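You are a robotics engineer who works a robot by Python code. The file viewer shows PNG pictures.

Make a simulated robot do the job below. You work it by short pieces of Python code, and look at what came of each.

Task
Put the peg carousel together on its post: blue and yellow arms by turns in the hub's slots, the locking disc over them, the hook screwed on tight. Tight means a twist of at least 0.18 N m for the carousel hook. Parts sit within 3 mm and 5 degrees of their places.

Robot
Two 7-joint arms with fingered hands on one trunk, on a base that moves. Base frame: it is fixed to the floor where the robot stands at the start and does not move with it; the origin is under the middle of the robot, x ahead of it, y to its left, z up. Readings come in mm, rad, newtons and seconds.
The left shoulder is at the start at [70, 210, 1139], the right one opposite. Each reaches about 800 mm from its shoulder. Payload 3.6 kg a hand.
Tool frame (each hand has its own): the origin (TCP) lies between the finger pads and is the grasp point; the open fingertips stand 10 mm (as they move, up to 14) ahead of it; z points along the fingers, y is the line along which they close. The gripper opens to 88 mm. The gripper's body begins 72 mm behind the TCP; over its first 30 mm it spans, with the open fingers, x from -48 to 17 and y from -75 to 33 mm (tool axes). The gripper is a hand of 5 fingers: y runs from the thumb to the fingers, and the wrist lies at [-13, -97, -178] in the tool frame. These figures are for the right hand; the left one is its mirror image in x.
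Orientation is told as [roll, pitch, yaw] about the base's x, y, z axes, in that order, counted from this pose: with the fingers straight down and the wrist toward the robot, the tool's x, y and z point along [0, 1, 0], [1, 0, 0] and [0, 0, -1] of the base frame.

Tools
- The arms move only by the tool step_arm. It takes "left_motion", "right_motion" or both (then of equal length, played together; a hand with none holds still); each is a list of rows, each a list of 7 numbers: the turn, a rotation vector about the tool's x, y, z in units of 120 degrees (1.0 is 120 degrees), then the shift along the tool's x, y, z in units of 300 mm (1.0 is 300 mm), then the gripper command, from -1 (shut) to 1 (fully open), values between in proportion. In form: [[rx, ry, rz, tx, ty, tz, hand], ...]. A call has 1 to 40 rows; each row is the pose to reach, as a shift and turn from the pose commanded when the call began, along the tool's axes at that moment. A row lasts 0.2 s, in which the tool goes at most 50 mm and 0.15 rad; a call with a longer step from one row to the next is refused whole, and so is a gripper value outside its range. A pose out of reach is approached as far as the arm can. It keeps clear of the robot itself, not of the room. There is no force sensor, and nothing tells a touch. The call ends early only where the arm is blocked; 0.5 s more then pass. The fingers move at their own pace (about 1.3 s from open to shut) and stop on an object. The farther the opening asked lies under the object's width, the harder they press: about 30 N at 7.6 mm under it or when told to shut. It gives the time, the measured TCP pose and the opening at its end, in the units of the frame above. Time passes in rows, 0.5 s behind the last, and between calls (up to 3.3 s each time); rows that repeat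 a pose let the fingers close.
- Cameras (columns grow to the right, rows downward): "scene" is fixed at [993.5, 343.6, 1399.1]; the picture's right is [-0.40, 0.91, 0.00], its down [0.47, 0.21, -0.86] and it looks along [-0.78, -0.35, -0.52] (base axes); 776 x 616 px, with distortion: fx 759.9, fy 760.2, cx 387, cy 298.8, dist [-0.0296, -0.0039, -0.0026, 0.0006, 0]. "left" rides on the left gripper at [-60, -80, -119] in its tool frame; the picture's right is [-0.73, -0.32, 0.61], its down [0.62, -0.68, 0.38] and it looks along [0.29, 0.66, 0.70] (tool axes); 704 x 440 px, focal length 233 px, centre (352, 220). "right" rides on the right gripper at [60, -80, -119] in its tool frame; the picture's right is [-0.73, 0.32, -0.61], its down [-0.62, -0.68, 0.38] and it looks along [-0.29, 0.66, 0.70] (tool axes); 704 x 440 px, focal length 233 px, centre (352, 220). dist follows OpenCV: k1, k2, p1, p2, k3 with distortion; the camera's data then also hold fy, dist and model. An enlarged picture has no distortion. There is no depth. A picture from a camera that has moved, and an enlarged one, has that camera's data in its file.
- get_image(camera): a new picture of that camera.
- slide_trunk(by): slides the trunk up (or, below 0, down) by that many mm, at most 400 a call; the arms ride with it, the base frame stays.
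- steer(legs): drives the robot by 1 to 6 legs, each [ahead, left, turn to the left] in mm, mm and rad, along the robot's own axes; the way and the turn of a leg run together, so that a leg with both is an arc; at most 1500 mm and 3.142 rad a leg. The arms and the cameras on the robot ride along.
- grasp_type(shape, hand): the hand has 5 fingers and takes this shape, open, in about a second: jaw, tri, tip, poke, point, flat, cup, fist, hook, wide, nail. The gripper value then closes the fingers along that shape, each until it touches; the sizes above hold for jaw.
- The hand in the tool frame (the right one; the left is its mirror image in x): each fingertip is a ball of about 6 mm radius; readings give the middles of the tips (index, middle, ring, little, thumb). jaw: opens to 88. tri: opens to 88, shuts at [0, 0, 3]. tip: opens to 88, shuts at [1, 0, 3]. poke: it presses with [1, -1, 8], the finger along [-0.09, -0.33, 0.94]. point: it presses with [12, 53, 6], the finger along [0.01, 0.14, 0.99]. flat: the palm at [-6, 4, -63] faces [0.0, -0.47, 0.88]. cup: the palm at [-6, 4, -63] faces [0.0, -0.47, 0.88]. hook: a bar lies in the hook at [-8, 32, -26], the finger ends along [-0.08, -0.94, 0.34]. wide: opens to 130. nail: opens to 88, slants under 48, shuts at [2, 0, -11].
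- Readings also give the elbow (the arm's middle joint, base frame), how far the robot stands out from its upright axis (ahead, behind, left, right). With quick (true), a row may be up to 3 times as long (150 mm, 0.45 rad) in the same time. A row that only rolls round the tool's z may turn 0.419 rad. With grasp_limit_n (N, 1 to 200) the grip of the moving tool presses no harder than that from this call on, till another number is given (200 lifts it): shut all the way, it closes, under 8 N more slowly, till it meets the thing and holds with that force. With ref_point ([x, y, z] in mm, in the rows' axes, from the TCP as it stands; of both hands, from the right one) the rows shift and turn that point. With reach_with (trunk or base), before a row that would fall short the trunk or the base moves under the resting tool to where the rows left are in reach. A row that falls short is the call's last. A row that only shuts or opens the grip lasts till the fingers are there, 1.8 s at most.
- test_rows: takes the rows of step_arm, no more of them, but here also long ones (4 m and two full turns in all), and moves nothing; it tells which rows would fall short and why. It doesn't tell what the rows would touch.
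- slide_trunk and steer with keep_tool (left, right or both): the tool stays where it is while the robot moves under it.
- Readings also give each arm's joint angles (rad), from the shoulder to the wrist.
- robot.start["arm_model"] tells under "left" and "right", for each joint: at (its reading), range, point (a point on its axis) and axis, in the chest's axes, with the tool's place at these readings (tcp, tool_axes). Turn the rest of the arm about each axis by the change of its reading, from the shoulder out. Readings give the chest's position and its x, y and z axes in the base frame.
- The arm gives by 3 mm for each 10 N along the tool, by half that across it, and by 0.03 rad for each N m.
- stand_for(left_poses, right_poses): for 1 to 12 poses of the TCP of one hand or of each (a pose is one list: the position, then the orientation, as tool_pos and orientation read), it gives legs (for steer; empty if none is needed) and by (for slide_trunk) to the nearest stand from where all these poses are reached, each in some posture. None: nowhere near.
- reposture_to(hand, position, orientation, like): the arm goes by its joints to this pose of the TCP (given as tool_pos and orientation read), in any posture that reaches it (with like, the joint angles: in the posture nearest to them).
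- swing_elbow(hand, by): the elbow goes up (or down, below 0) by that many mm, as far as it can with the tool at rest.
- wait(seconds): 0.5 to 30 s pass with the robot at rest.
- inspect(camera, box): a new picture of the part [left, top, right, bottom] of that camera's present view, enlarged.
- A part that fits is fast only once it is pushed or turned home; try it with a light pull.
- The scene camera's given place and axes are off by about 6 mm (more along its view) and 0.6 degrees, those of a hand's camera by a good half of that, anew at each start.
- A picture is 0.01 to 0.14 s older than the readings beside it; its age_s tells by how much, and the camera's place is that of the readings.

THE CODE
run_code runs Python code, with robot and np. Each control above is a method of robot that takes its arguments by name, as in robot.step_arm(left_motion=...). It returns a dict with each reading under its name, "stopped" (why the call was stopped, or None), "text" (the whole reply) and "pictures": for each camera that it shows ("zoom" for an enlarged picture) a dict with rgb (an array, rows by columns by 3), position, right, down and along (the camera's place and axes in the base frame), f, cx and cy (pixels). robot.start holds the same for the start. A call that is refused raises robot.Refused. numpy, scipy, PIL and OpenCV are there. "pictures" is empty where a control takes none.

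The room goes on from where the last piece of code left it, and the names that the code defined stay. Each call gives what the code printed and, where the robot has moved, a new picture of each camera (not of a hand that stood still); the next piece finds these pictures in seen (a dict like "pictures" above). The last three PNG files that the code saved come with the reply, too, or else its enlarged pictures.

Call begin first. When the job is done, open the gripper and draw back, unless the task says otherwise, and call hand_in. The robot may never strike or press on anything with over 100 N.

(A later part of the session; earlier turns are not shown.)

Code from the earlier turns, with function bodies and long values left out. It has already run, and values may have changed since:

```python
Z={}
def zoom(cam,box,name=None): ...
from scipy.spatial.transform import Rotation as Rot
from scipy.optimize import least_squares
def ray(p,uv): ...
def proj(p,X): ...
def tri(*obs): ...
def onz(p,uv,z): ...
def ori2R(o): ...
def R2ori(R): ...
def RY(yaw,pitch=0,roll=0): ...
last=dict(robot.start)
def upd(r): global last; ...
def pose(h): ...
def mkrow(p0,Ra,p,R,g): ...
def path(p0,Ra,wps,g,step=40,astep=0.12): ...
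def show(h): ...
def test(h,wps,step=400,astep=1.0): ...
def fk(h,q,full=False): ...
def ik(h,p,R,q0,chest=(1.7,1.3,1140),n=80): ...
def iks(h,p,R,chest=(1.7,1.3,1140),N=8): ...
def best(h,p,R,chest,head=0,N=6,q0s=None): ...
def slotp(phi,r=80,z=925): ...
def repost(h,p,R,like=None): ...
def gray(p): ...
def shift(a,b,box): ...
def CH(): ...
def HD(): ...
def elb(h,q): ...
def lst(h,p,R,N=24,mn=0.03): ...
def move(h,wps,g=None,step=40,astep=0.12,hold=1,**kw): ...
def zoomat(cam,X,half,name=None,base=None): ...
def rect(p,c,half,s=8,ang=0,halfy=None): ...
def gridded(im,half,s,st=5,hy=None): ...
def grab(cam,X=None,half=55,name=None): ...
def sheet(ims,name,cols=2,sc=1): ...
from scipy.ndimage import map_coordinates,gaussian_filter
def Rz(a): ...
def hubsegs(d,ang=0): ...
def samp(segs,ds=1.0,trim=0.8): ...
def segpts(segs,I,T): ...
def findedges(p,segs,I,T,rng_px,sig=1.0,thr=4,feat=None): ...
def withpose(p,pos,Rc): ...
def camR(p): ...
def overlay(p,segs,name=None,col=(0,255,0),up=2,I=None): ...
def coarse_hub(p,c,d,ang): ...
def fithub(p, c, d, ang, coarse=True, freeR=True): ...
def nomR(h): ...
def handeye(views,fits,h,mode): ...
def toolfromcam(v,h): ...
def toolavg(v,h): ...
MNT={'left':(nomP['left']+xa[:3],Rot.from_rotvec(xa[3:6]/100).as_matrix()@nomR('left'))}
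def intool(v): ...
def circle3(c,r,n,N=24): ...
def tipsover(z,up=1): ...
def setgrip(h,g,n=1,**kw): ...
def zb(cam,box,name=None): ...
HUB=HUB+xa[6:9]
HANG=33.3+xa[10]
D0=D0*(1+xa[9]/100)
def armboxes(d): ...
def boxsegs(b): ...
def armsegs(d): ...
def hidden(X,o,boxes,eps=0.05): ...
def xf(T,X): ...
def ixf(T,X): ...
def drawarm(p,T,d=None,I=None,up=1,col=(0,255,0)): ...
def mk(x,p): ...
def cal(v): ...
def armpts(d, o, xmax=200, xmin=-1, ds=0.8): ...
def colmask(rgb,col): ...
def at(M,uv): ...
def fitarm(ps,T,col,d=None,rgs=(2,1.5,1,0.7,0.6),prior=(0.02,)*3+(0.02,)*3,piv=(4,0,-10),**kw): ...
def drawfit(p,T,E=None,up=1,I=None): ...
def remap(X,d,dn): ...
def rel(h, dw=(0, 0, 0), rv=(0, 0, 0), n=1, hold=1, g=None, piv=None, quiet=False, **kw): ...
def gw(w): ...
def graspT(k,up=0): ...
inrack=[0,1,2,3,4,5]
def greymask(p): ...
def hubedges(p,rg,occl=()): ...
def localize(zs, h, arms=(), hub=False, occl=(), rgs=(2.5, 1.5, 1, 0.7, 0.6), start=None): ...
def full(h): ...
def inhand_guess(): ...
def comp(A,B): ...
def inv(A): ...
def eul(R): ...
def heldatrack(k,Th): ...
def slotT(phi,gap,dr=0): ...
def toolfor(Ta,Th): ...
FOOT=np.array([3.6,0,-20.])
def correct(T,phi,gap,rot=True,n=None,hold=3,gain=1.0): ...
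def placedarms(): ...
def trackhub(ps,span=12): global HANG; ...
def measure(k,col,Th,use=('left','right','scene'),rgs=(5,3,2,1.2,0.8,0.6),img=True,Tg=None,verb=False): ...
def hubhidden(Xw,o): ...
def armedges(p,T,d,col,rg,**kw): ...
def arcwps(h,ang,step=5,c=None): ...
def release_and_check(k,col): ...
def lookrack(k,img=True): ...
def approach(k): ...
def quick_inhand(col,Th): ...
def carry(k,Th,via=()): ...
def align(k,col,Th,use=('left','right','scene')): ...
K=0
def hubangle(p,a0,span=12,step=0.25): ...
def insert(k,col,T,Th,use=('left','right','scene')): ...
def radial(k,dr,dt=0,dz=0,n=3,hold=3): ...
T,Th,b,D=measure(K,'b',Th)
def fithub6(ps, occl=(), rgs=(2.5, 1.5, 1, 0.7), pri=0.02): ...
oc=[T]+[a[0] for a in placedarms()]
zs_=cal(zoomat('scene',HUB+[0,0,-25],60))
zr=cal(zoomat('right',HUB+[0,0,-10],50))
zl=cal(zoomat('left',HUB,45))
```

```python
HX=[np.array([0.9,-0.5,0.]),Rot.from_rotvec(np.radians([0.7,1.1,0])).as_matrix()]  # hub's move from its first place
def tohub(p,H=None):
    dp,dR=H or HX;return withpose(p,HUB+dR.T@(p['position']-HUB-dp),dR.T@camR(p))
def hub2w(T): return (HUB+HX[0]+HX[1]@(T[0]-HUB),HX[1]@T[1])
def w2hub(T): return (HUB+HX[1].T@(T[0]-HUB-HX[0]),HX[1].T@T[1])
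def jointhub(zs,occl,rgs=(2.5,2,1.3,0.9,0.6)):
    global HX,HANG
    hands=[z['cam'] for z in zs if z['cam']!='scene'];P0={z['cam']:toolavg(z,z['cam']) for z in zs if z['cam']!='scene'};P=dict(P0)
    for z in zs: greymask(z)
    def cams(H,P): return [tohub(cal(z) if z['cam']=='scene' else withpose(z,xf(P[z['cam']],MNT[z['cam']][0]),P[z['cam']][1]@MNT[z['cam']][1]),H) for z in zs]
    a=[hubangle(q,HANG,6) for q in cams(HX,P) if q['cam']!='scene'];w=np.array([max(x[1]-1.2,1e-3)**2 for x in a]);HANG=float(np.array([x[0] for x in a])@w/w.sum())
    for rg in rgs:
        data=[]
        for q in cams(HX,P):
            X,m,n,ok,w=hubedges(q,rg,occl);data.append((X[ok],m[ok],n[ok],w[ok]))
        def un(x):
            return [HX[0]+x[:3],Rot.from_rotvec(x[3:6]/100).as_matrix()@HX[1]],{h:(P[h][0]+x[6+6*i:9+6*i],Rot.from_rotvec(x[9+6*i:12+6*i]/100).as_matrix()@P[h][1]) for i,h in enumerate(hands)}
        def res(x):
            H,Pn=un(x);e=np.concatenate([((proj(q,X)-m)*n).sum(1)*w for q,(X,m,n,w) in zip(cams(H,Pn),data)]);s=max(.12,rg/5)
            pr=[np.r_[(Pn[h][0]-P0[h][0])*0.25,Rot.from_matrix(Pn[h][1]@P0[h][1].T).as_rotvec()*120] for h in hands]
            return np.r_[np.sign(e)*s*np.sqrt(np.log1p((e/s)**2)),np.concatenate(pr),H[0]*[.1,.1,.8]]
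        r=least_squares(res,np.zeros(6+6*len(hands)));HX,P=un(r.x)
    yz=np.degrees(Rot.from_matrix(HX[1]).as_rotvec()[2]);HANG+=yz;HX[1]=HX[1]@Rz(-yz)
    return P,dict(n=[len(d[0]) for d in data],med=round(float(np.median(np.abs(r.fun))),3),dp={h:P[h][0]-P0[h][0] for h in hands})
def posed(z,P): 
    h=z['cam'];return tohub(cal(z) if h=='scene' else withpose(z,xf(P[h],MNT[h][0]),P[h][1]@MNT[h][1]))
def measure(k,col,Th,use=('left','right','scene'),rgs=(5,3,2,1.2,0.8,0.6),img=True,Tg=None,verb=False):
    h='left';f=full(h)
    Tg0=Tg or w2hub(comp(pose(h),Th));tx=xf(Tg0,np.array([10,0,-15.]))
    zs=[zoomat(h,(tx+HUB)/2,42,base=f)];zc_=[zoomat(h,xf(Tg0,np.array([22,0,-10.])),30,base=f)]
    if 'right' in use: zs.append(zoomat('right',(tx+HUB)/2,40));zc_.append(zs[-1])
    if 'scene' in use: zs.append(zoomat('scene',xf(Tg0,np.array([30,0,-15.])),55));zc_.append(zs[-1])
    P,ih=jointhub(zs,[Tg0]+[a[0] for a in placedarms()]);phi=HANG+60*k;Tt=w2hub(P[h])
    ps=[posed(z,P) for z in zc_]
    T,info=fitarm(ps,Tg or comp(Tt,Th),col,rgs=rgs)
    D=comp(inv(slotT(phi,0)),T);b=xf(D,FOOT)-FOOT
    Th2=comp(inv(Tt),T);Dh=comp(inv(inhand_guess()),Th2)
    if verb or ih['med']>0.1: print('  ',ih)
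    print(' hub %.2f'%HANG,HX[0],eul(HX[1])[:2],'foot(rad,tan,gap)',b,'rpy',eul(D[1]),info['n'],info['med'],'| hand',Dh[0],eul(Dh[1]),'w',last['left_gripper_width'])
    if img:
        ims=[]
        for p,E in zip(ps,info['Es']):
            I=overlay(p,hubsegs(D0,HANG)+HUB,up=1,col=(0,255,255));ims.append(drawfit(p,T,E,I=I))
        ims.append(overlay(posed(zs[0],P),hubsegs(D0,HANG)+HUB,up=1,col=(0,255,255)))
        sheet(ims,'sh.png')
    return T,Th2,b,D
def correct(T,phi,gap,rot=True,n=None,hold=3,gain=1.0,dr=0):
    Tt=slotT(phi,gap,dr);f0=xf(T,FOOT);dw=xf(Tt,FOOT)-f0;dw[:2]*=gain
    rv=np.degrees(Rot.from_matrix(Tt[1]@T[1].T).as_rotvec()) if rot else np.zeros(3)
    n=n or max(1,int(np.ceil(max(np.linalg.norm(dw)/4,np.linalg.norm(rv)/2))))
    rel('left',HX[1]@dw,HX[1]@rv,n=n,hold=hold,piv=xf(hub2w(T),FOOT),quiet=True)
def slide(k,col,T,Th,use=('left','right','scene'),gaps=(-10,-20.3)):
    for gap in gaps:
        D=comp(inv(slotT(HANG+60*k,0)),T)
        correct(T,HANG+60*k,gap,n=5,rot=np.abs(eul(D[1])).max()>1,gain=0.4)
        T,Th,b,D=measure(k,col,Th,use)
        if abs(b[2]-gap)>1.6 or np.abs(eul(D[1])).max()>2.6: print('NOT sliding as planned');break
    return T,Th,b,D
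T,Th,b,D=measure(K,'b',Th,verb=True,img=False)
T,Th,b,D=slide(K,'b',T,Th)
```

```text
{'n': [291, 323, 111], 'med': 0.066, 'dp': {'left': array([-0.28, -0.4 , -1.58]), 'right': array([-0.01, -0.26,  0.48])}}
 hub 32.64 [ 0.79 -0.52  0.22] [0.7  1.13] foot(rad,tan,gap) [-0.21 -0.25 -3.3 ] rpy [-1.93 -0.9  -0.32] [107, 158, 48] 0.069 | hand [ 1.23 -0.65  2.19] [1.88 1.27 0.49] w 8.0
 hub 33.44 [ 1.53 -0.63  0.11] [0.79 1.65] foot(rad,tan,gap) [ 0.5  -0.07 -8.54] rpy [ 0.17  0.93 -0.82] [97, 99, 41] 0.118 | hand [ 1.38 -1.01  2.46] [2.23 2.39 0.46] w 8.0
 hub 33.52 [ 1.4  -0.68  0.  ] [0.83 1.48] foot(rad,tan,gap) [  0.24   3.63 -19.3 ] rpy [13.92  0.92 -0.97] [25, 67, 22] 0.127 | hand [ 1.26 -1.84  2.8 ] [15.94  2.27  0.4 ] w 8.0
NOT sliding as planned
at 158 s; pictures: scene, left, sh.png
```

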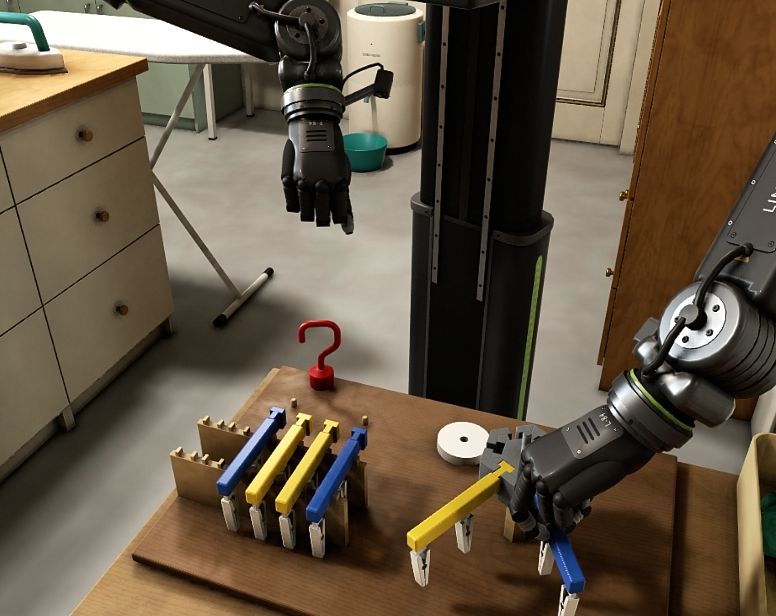

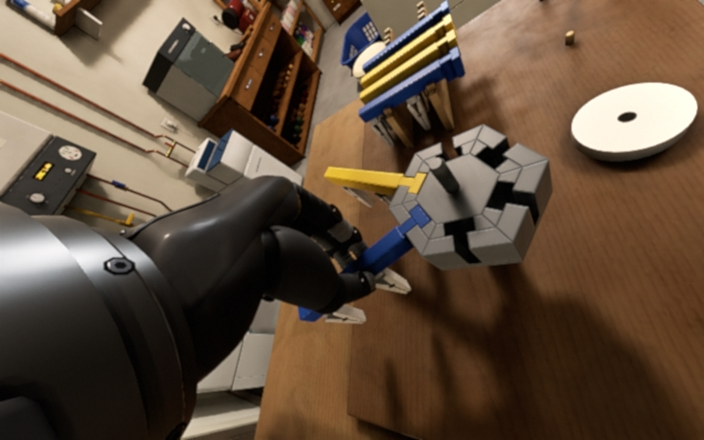

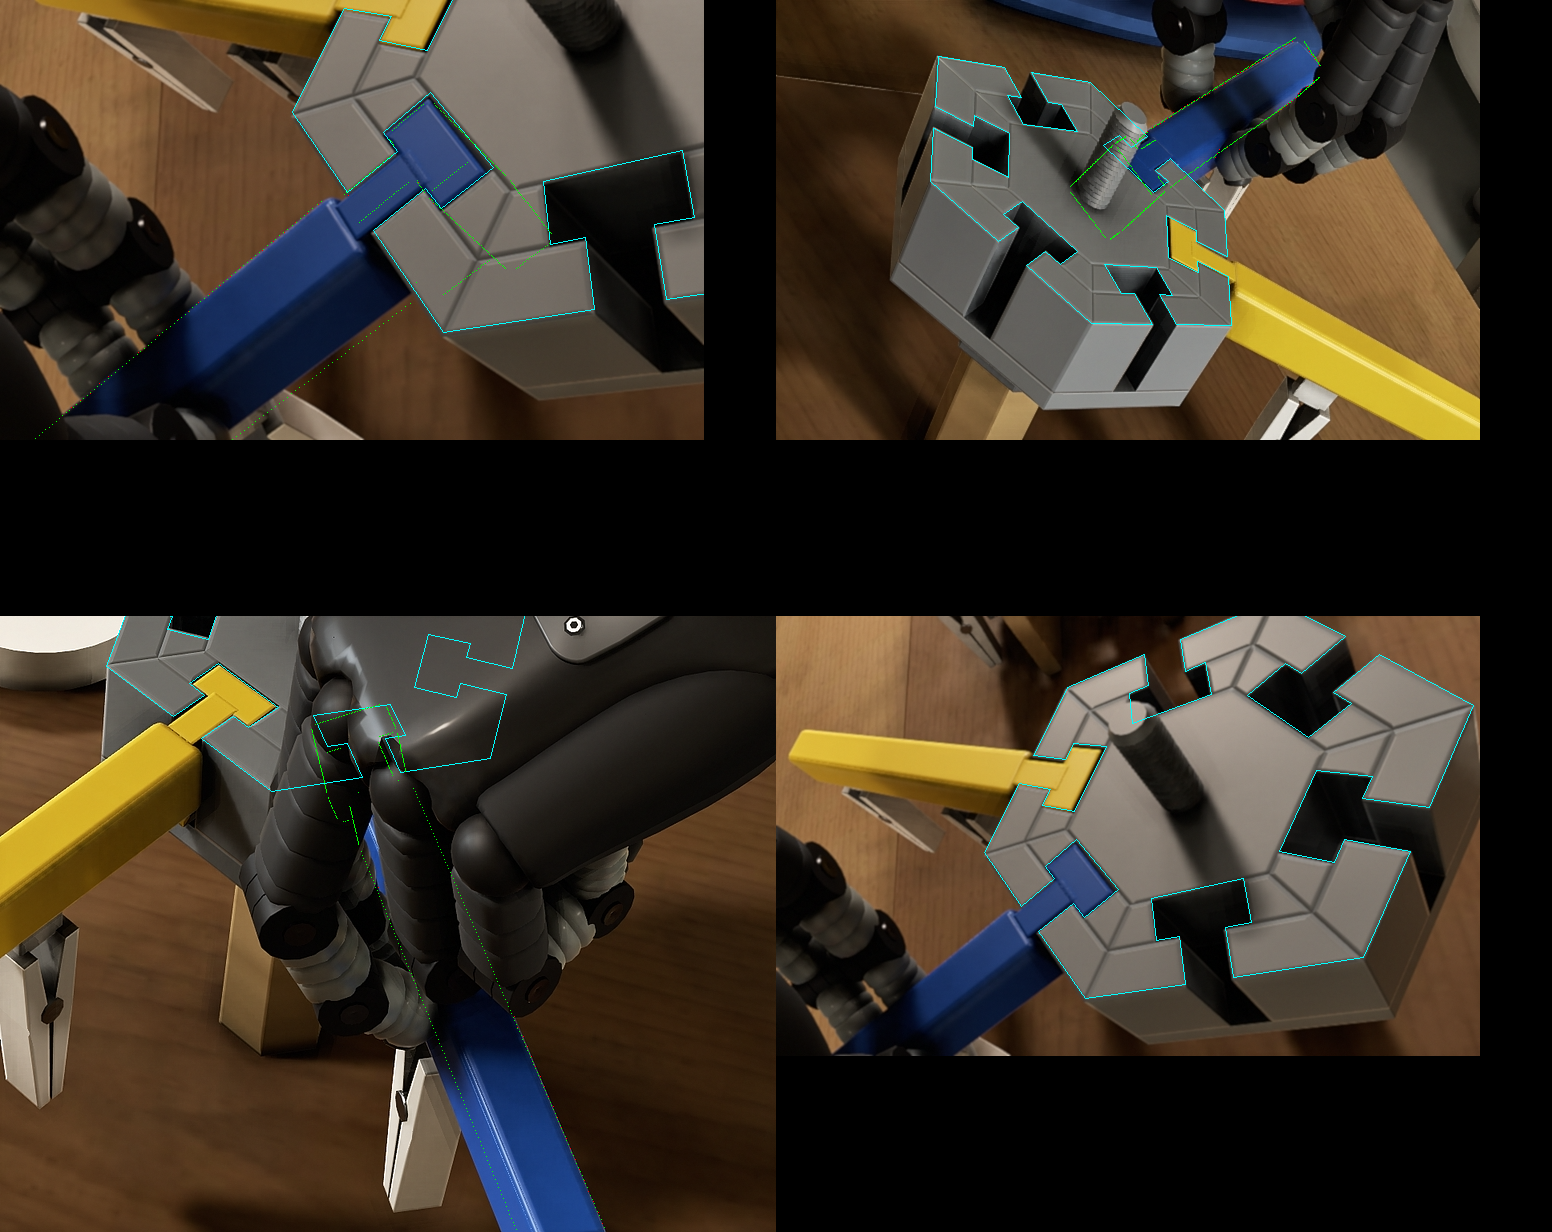

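```python
_fitarm=fitarm
def fitarm(ps,T,col,**kw):
    if 'prior' not in kw and np.linalg.norm((T[0]-HUB)[:2])<30 and T[0][2]<HUB[2]+13: kw['prior']=(.02,.02,.02,.5,.02,.02)
    return _fitarm(ps,T,col,**kw)
Th=comp(inv(w2hub(pose('left'))),slotT(HANG,-20))
_=release_and_check(K,'b')
```

```text
left [543.4 291.1 916.1] [  0.63  -0.52 -57.7 ] w 23.8 q [ 1.07  1.25 -1.95  1.38 -0.37  0.35  1.47] el [ 311.9  430.9 1312.8] t 159.4
  tips [[-8.0, 19.0, 3.6], [8.5, 19.3, 4.0], [20.8, -5.9, -47.6], [29.7, -7.3, -52.5], [0.4, -18.7, 2.3]]
 hub 33.62 [ 1.49 -0.59  0.11] [0.67 1.68] foot(rad,tan,gap) [ -1.15  -0.33 -20.29] rpy [-0.01  2.29  0.31] [42, 87, 71] 0.12 | hand [  1.01  -1.26 -27.19] [2.   3.92 1.78] w 23.8
at 161 s; pictures: scene, left, sh.png
```

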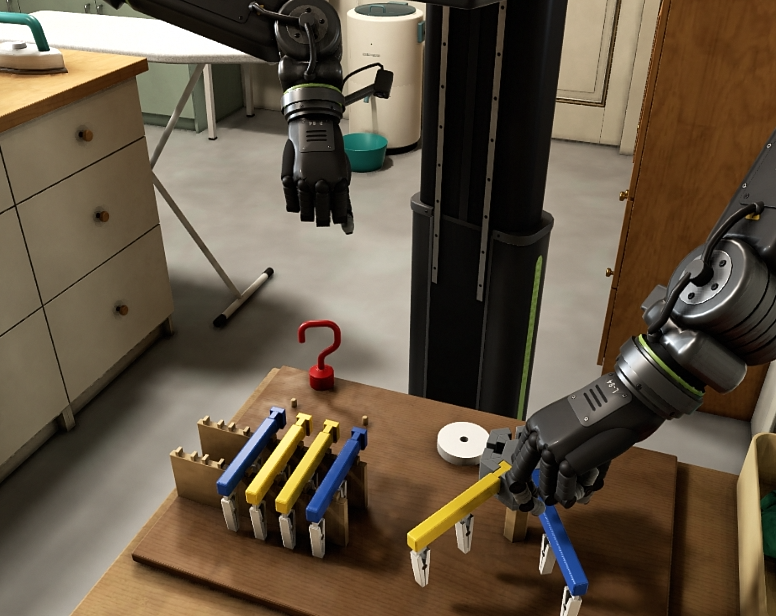

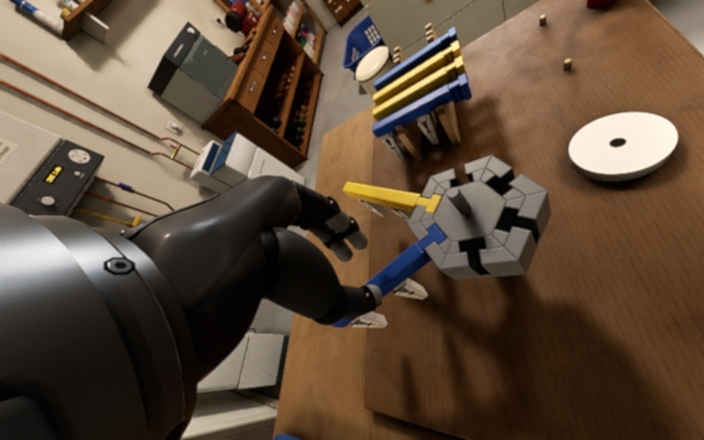

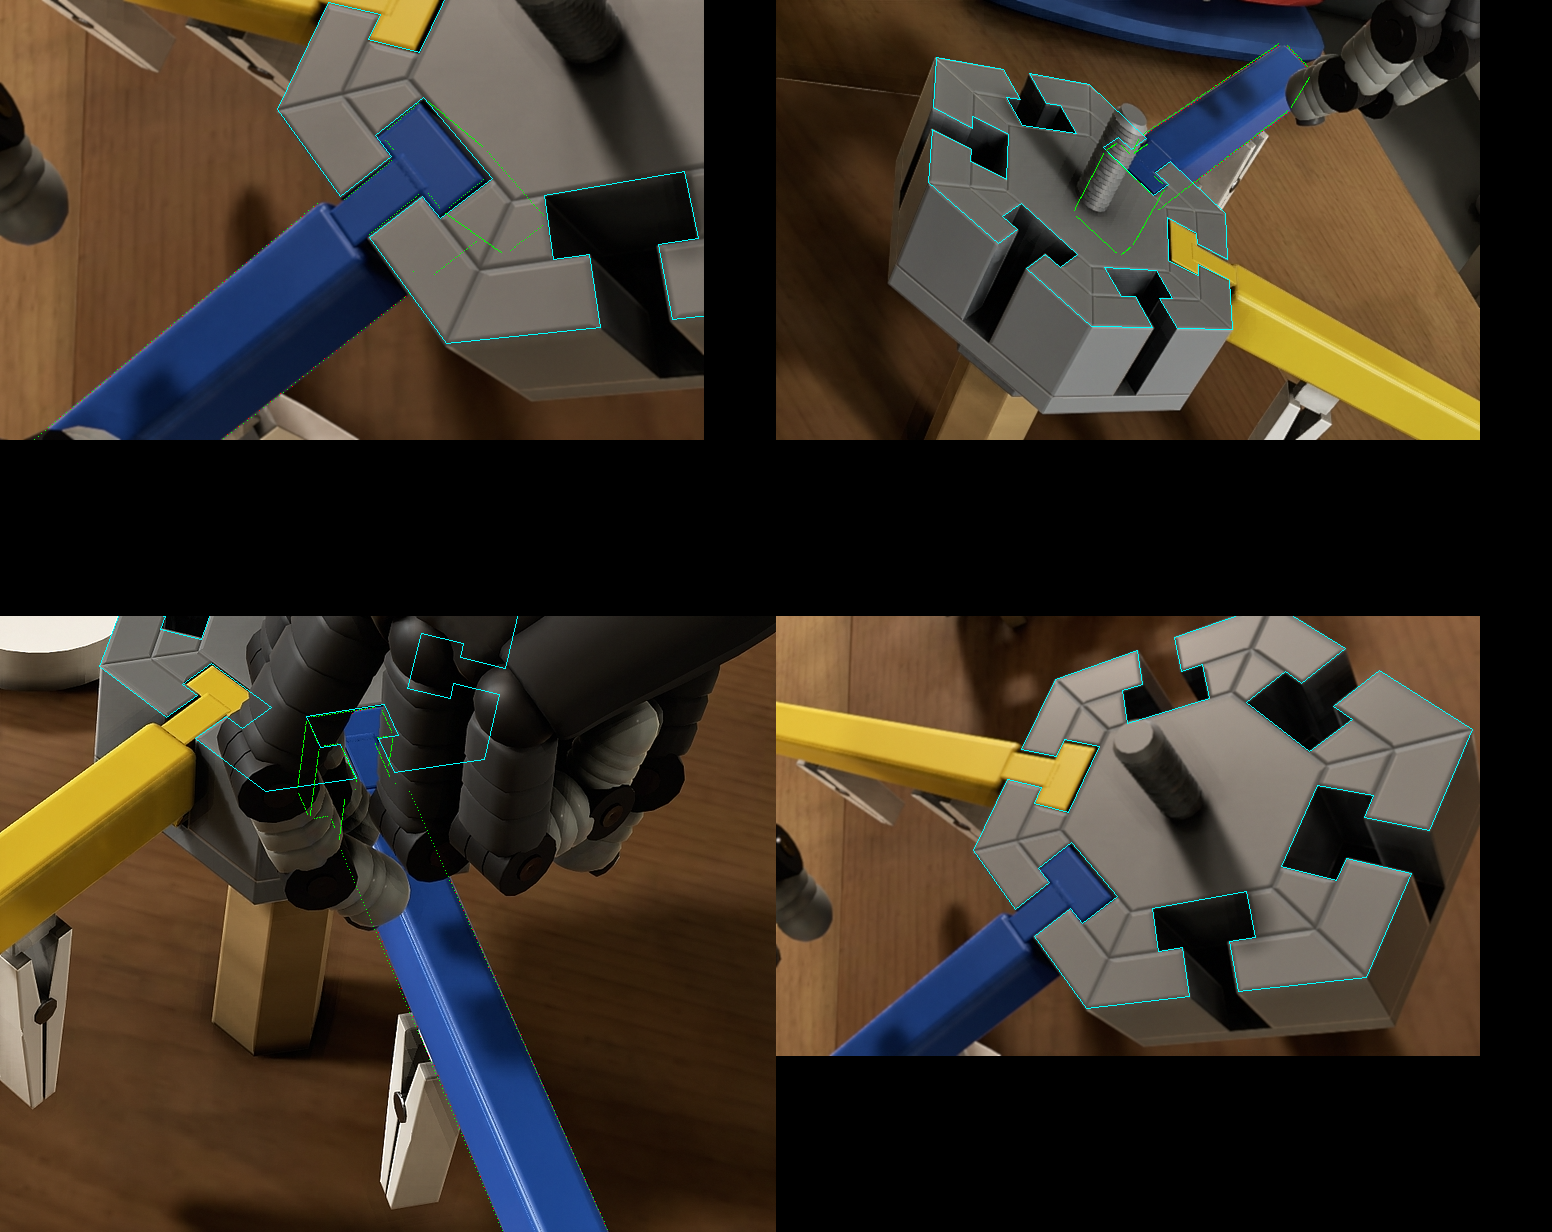

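```python
p,R=pose('left')
move('left',[((p[0],p[1],1010),R)],hold=0)
for ang in (60,90,105,120,130,-120,-150,-180,-190):
    w=arcwps('left',ang,6.5 if abs(ang)>150 else 6);p_,R_=w[-1];w+=[(p_-[0,0,45],R_),(p_-[0,0,90],R_)]
    r=test('left',w,50,0.15);print(ang,r['text'].split('\n')[0])
```

```text
left [ 544.2  292.9 1010.4] [  0.63  -0.52 -57.7 ] w 23.8 q [ 1.53  1.45 -2.18  1.64 -0.87  0.45  1.99] el [ 280.4  460.3 1366.1] t 162.0
60 every row is in reach
90 left hand would fall short: row 12, 13, 14, 15, 16, 17 (row 12: joint 5, 6, 7 at its end (1 is at the shoulder); short by 4.0 mm and 0.07 rad; another posture of the arm reaches the last pose; with reach_with the robot looks for a place from which the rows are in reach)
105 left hand would fall short: row 19, 20 (row 19: joint 1, 7 at its end (1 is at the shoulder); short by 32.0 mm and 0.0 rad; another posture of the arm reaches the last pose; with reach_with the robot looks for a place from which the rows are in reach)
120 left hand would fall short: row 12, 13, 14, 15, 16, 17, 18, 19, 20, 21, 22 (row 12: joint 5, 6, 7 at its end (1 is at the shoulder); short by 4.0 mm and 0.07 rad; another posture of the arm reaches the last pose; with reach_with the robot looks for a place from which the rows are in reach)
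130 left hand would fall short: row 20, 21, 22, 23, 24 (row 20: joint 1, 7 at its end (1 is at the shoulder); short by 3.0 mm and 0.035 rad; another posture of the arm reaches the last pose; with reach_with the robot looks for a place from which the rows are in reach)
-120 every row is in reach
-150 every row is in reach
-180 every row is in reach
-190 left hand would fall short: row 29, 30, 31, 32 (row 29: joint 3, 7 at its end (1 is at the shoulder); short by 4.0 mm and 3.107 rad; another posture of the arm reaches the last pose; with reach_with the robot looks for a place from which the rows are in reach)
at 162 s; pictures: scene, left
```

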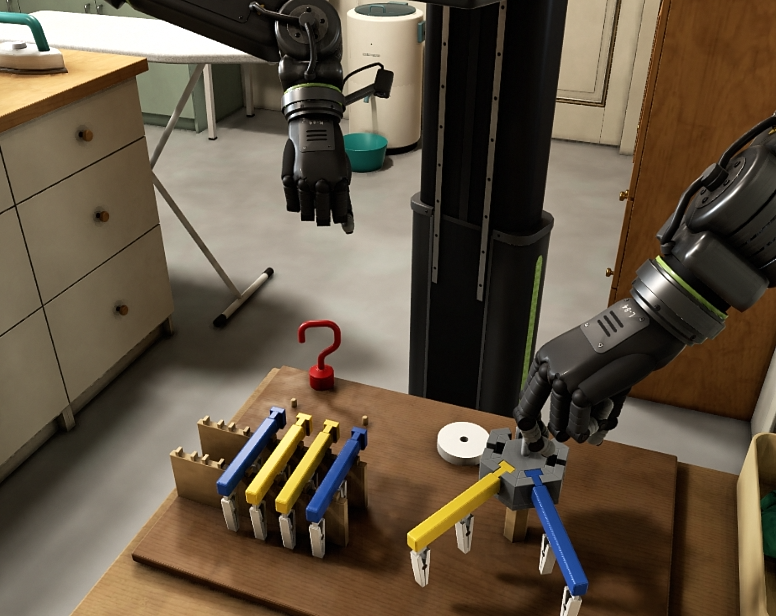

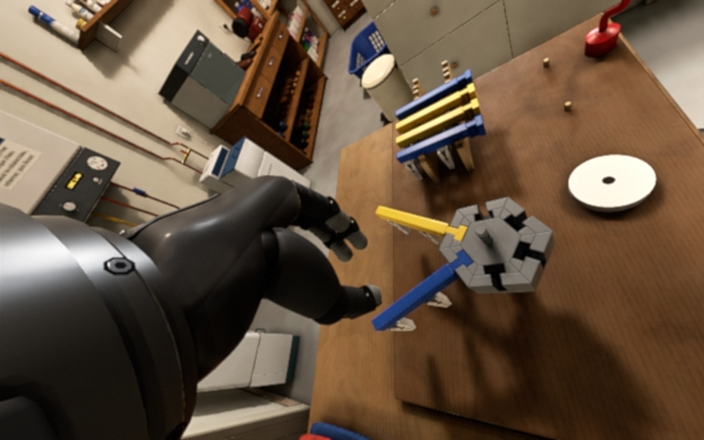

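```python
def pick(k):
    setgrip('left',-1,5,grasp_limit_n=10)
    rel('left',(0,0,12),n=4,hold=2,quiet=True)
    inrack.remove(k)
    return heldatrack(k,inhand_guess())
d,rv_=approach(3)
assert np.abs(d[:2]).max()<1.3 and 2<d[2]<5
Th=pick(3)
```

```text
left [ 544.6  292.9 1010.3] [  0.63  -0.52 -57.7 ] w 23.8 q [ 1.53  1.45 -2.18  1.64 -0.87  0.45  1.99] el [ 278.1  463.1 1365.9] t 162.2
left [538.9  -0.6 935.9] [ -0.06  -0.11 -86.4 ] w 15.1 q [ 1.33  0.67 -2.09  1.45 -1.03  0.35  2.19] el [ 425.1  286.6 1301.9] t 164.9
left [537.5   0.4 910.8] [ -0.06  -0.11 -86.4 ] w 15.1 q [ 1.24  0.65 -2.04  1.37 -1.    0.35  2.1 ] el [ 417.7  281.7 1280.1] t 165.9
  off by [ 1.54  0.16 -1.45] 
grasp top minus TCP [  1.08   0.37 -19.82] turn needed [ 0.21 -0.06  0.11] {'n': 911, 'med': 0.073, 'dp': array([ 0.82,  0.95, -0.02]), 'dr': array([-0.14, -0.01,  0.03])}
grasp top minus TCP [ -0.29  -0.83 -10.67] turn needed [-0.33  0.13 -0.38] {'n': 893, 'med': 0.072, 'dp': array([-0.25,  0.86,  0.34]), 'dr': array([-0.13, -0.01, -0.01])}
left [539.4  -0.6 885.7] [  0.17   0.46 -85.94] w 15.1 q [ 1.17  0.61 -2.01  1.28 -0.98  0.35  2.05] el [ 417.1  273.5 1261. ] t 169.4
grasp top minus TCP [-0.21 -0.2   3.43] turn needed [-0.34  0.15 -0.41] {'n': 842, 'med': 0.073, 'dp': array([-0.4 ,  1.34,  0.  ]), 'dr': array([-0.15, -0.07,  0.03])}
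left [539.4  -0.8 885.6] [  0.17   0.46 -85.94] w 6.5 q [ 1.17  0.61 -2.01  1.28 -0.98  0.35  2.05] el [ 417.1  273.5 1261. ] t 171.2
  tips [[-7.8, 8.9, 3.5], [7.5, 8.8, 4.4], [20.4, -6.5, -53.0], [29.8, -6.1, -58.4], [-0.3, -10.7, 1.3]]
{'n': 619, 'med': 0.075, 'dp': array([0.18, 2.04, 0.16]), 'dr': array([-0.12, -0.04,  0.06])}
in hand vs nominal [-0.25  1.53  1.84] [ 0.54  0.66 -0.42] [128, 119] 0.08 width 6.0
at 173 s; pictures: scene, left, sh.png
```

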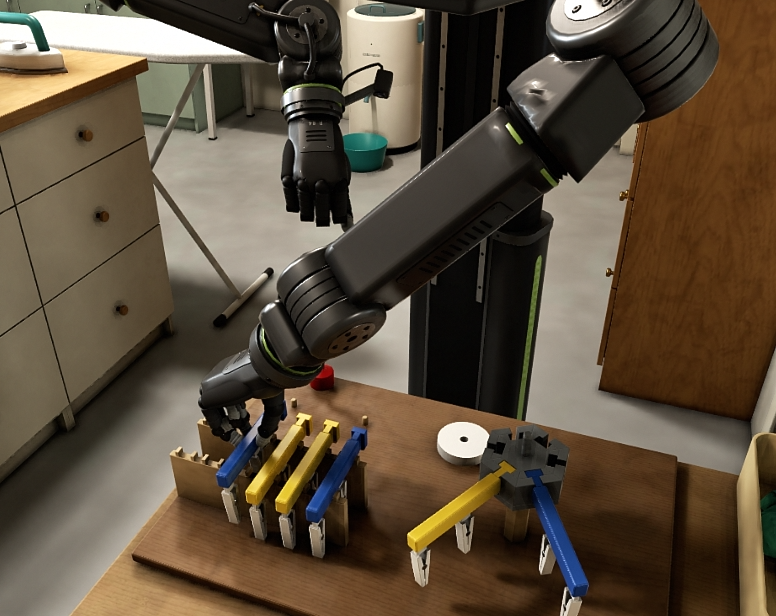

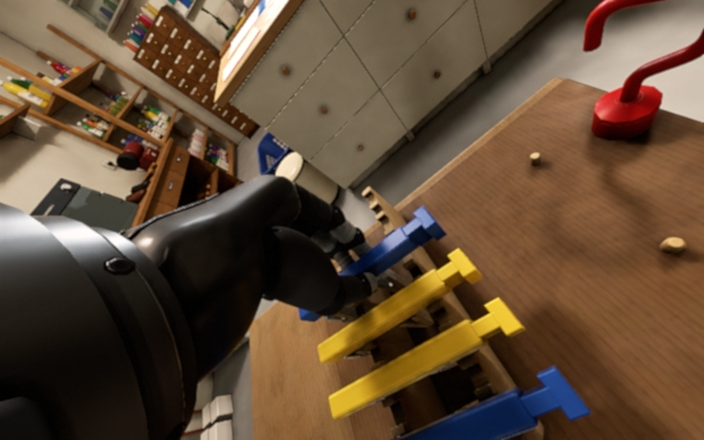

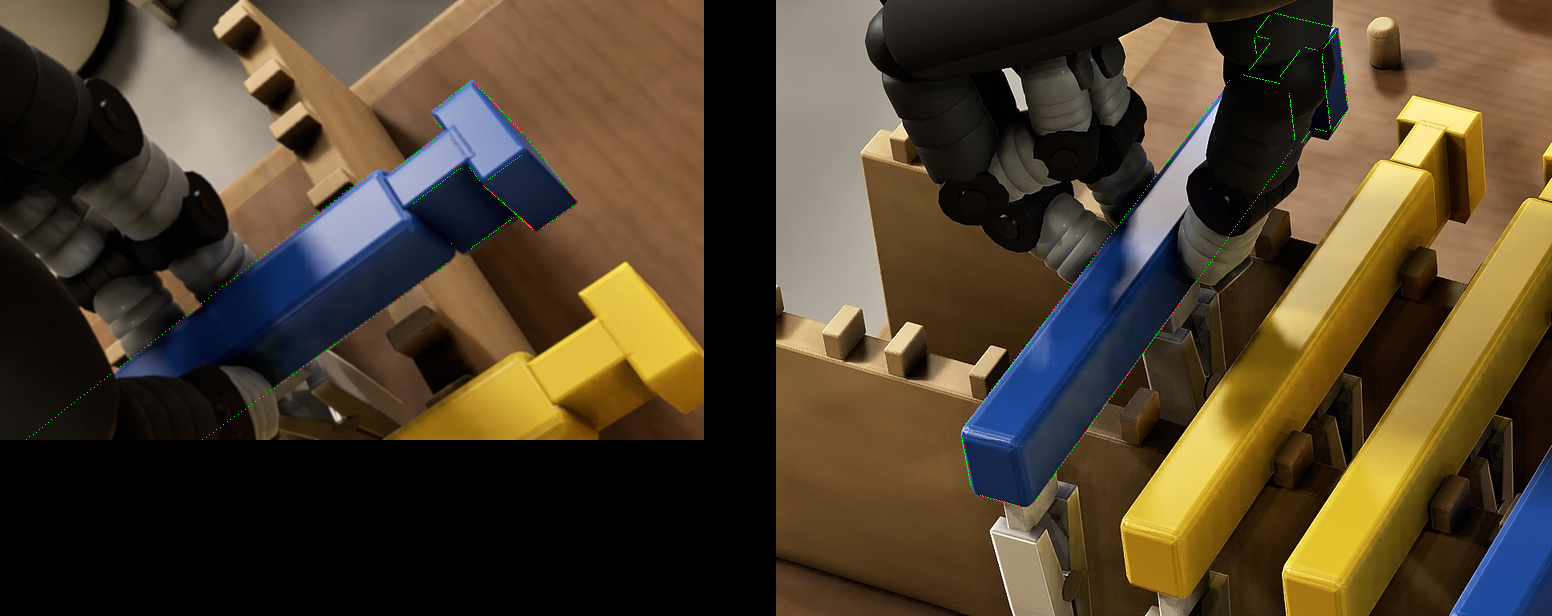

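```python
def carry(k,Th,via=()):
    p,R=pose('left')
    if p[2]<1000: rel('left',(0,0,1010-p[2]),n=9,hold=0,quiet=True)
    phi=HANG+60*k;tf=lambda g,dr=0: toolfor(hub2w(slotT(phi,g,dr)),Th)
    wps=list(via)+[tf(72,8)]
    r=test('left',wps+[tf(-20)],40,0.12);print(r['text'].split('\n')[0]);assert 'every row' in r['text']
    for w in wps: move('left',[w],step=25,astep=0.09,hold=0)
    move('left',[tf(18)],step=12,astep=0.06,hold=4)
K=-2
carry(K,Th,via=[((540,130,1010),RY(-125))])
T,Th,b,D=measure(K,'b',Th,verb=True)
```

```text
every row is in reach
left [ 540.4  131.6 1009.8] [   0.29   -0.23 -124.85] w 6.1 q [ 1.39  0.93 -1.92  1.38 -0.85  1.09  1.34] el [ 396.4  355.3 1327.4] t 177.1
left [ 486.4  164.7 1007.9] [  -0.23   -2.12 -176.47] w 5.6 q [ 1.58  0.8  -2.22  1.46 -0.94  1.4   0.73] el [ 418.2  324.3 1355.8] t 179.7
left [484.7 174.1 953.7] [  -0.4    -2.23 -175.9 ] w 5.0 q [ 1.44  0.75 -2.21  1.33 -0.95  1.34  0.65] el [ 416.7  310.4 1320.3] t 181.5
   {'n': [217, 241, 177], 'med': 0.067, 'dp': {'left': array([ 0.06, -0.76, -1.28]), 'right': array([ 0.02,  0.06, -0.62])}}
 hub 33.67 [ 1.54 -0.15  0.21] [0.29 2.05] foot(rad,tan,gap) [ 0.3   1.19 15.79] rpy [ 0.66  0.89 -1.57] [140, 116, 150] 0.087 | hand [0.   2.76 1.67] [ 0.92  1.15 -1.96] w 5.0
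at 182 s; pictures: scene, left, sh.png
```

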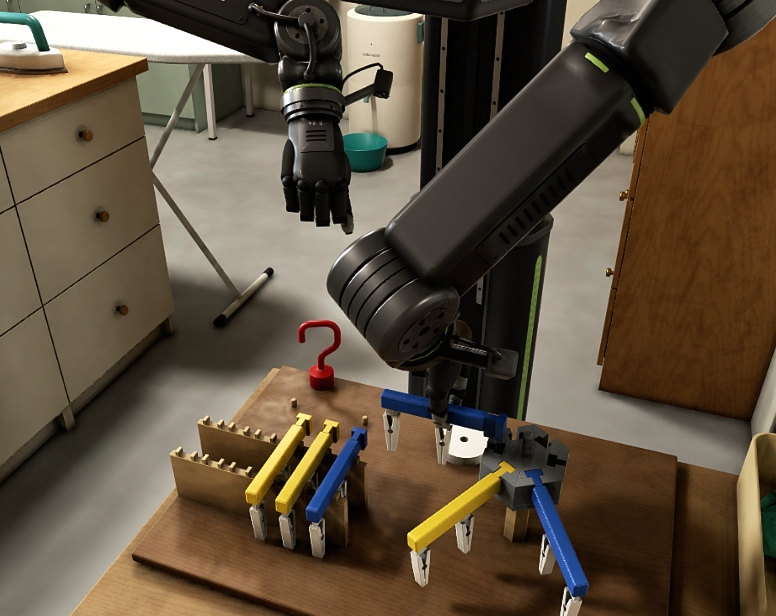

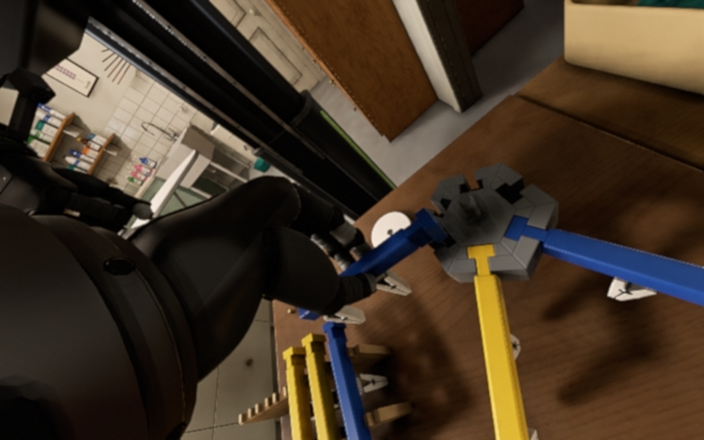

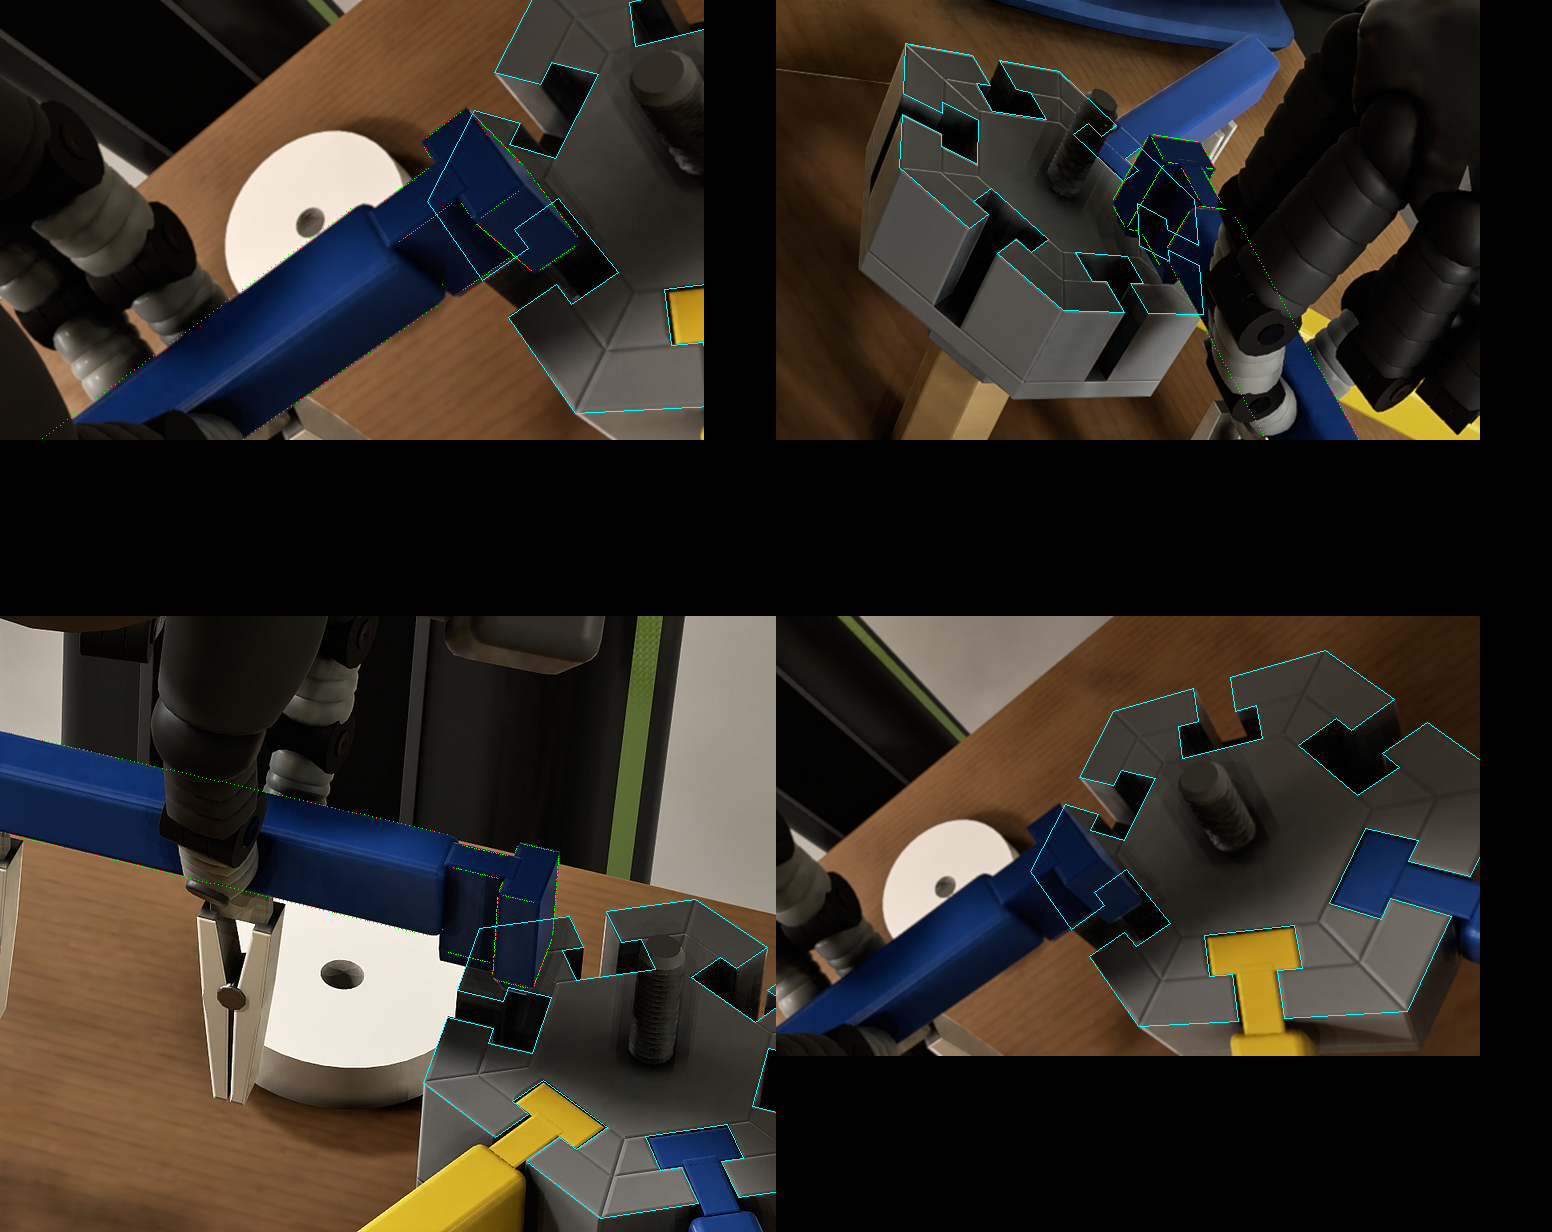

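```python
def align(k,col,T,Th,use=('left','right','scene')):
    for it in range(4):
        D=comp(inv(slotT(HANG+60*k,0)),T)
        correct(T,HANG+60*k,7,hold=4,gain=1 if it==0 else 0.7,rot=(it==0 or np.abs(eul(D[1])).max()>1.2))
        T,Th,b,D=measure(k,col,Th,use)
        if np.abs(b[:2]).max()<0.7 and np.abs(eul(D[1])).max()<1.5: return T,Th,b,D,True
    return T,Th,b,D,False
def enter(k,col,T,Th,use=('left','right','scene')):
    correct(T,HANG+60*k,1.3,n=4,rot=False,gain=0.7,dr=0.1)
    T,Th,b,D=measure(k,col,Th,use)
    if abs(b[2]-1.3)>1.8: print('mouth: unexpected');return T,Th,b,D,False
    correct(T,HANG+60*k,-2.5,n=4,rot=False,gain=0.7,dr=0.1)
    T,Th,b,D=measure(k,col,Th,use)
    for it in range(3):
        if b[2]<-1.2: return T,Th,b,D,True
        s=-np.sign(b[0])*max(abs(b[0]),0.6);print('caught; radial',s);radial(k,s,-0.5*b[1])
        T,Th,b,D=measure(k,col,Th,use)
    return T,Th,b,D,b[2]<-1.2
T,Th,b,D,ok=align(K,'b',T,Th)
if ok: T,Th,b,D,ok=enter(K,'b',T,Th)
if ok: T,Th,b,D=slide(K,'b',T,Th)
```

```text
hub 33.64 [ 1.6  -0.2   0.19] [0.33 2.16] foot(rad,tan,gap) [ 0.63 -2.25  7.18] rpy [-0.84 -0.3   2.05] [129, 122, 150] 0.095 | hand [-0.33  0.73  1.19] [-0.08  0.95  0.05] w 4.9
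 hub 33.63 [ 1.51 -0.25  0.11] [0.34 2.12] foot(rad,tan,gap) [ 0.6  -0.6   6.42] rpy [-0.33  0.01  0.1 ] [128, 119, 156] 0.102 | hand [-0.33  0.7   1.13] [-0.29  0.99  0.06] w 4.9
 hub 33.62 [1.68 0.11 0.14] [-0.09  2.35] foot(rad,tan,gap) [0.59 0.71 2.01] rpy [ 0.69  1.06 -0.45] [129, 107, 151] 0.071 | hand [0.   1.22 1.95] [ 0.5   1.65 -0.46] w 5.6
 hub 33.60 [1.7  0.09 0.16] [-0.12  2.38] foot(rad,tan,gap) [ 0.1  -0.18 -2.66] rpy [ 0.62  0.68 -0.65] [108, 100, 126] 0.097 | hand [-0.08  1.41  1.46] [ 0.37  1.25 -0.69] w 5.6
 hub 33.61 [1.67 0.12 0.13] [-0.28  2.39] foot(rad,tan,gap) [ 0.2   0.03 -9.39] rpy [ 1.44  1.42 -0.03] [93, 89, 122] 0.087 | hand [-0.08  0.61  1.97] [ 1.22  1.84 -0.01] w 5.6
 hub 33.57 [1.48 0.09 0.15] [-0.21  2.09] foot(rad,tan,gap) [  0.21   0.33 -19.78] rpy [-0.65  0.55 -0.97] [61, 46, 81] 0.094 | hand [0.44 1.59 2.87] [ 1.06  2.56 -0.9 ] w 5.6
at 191 s; pictures: scene, left, sh.png
```

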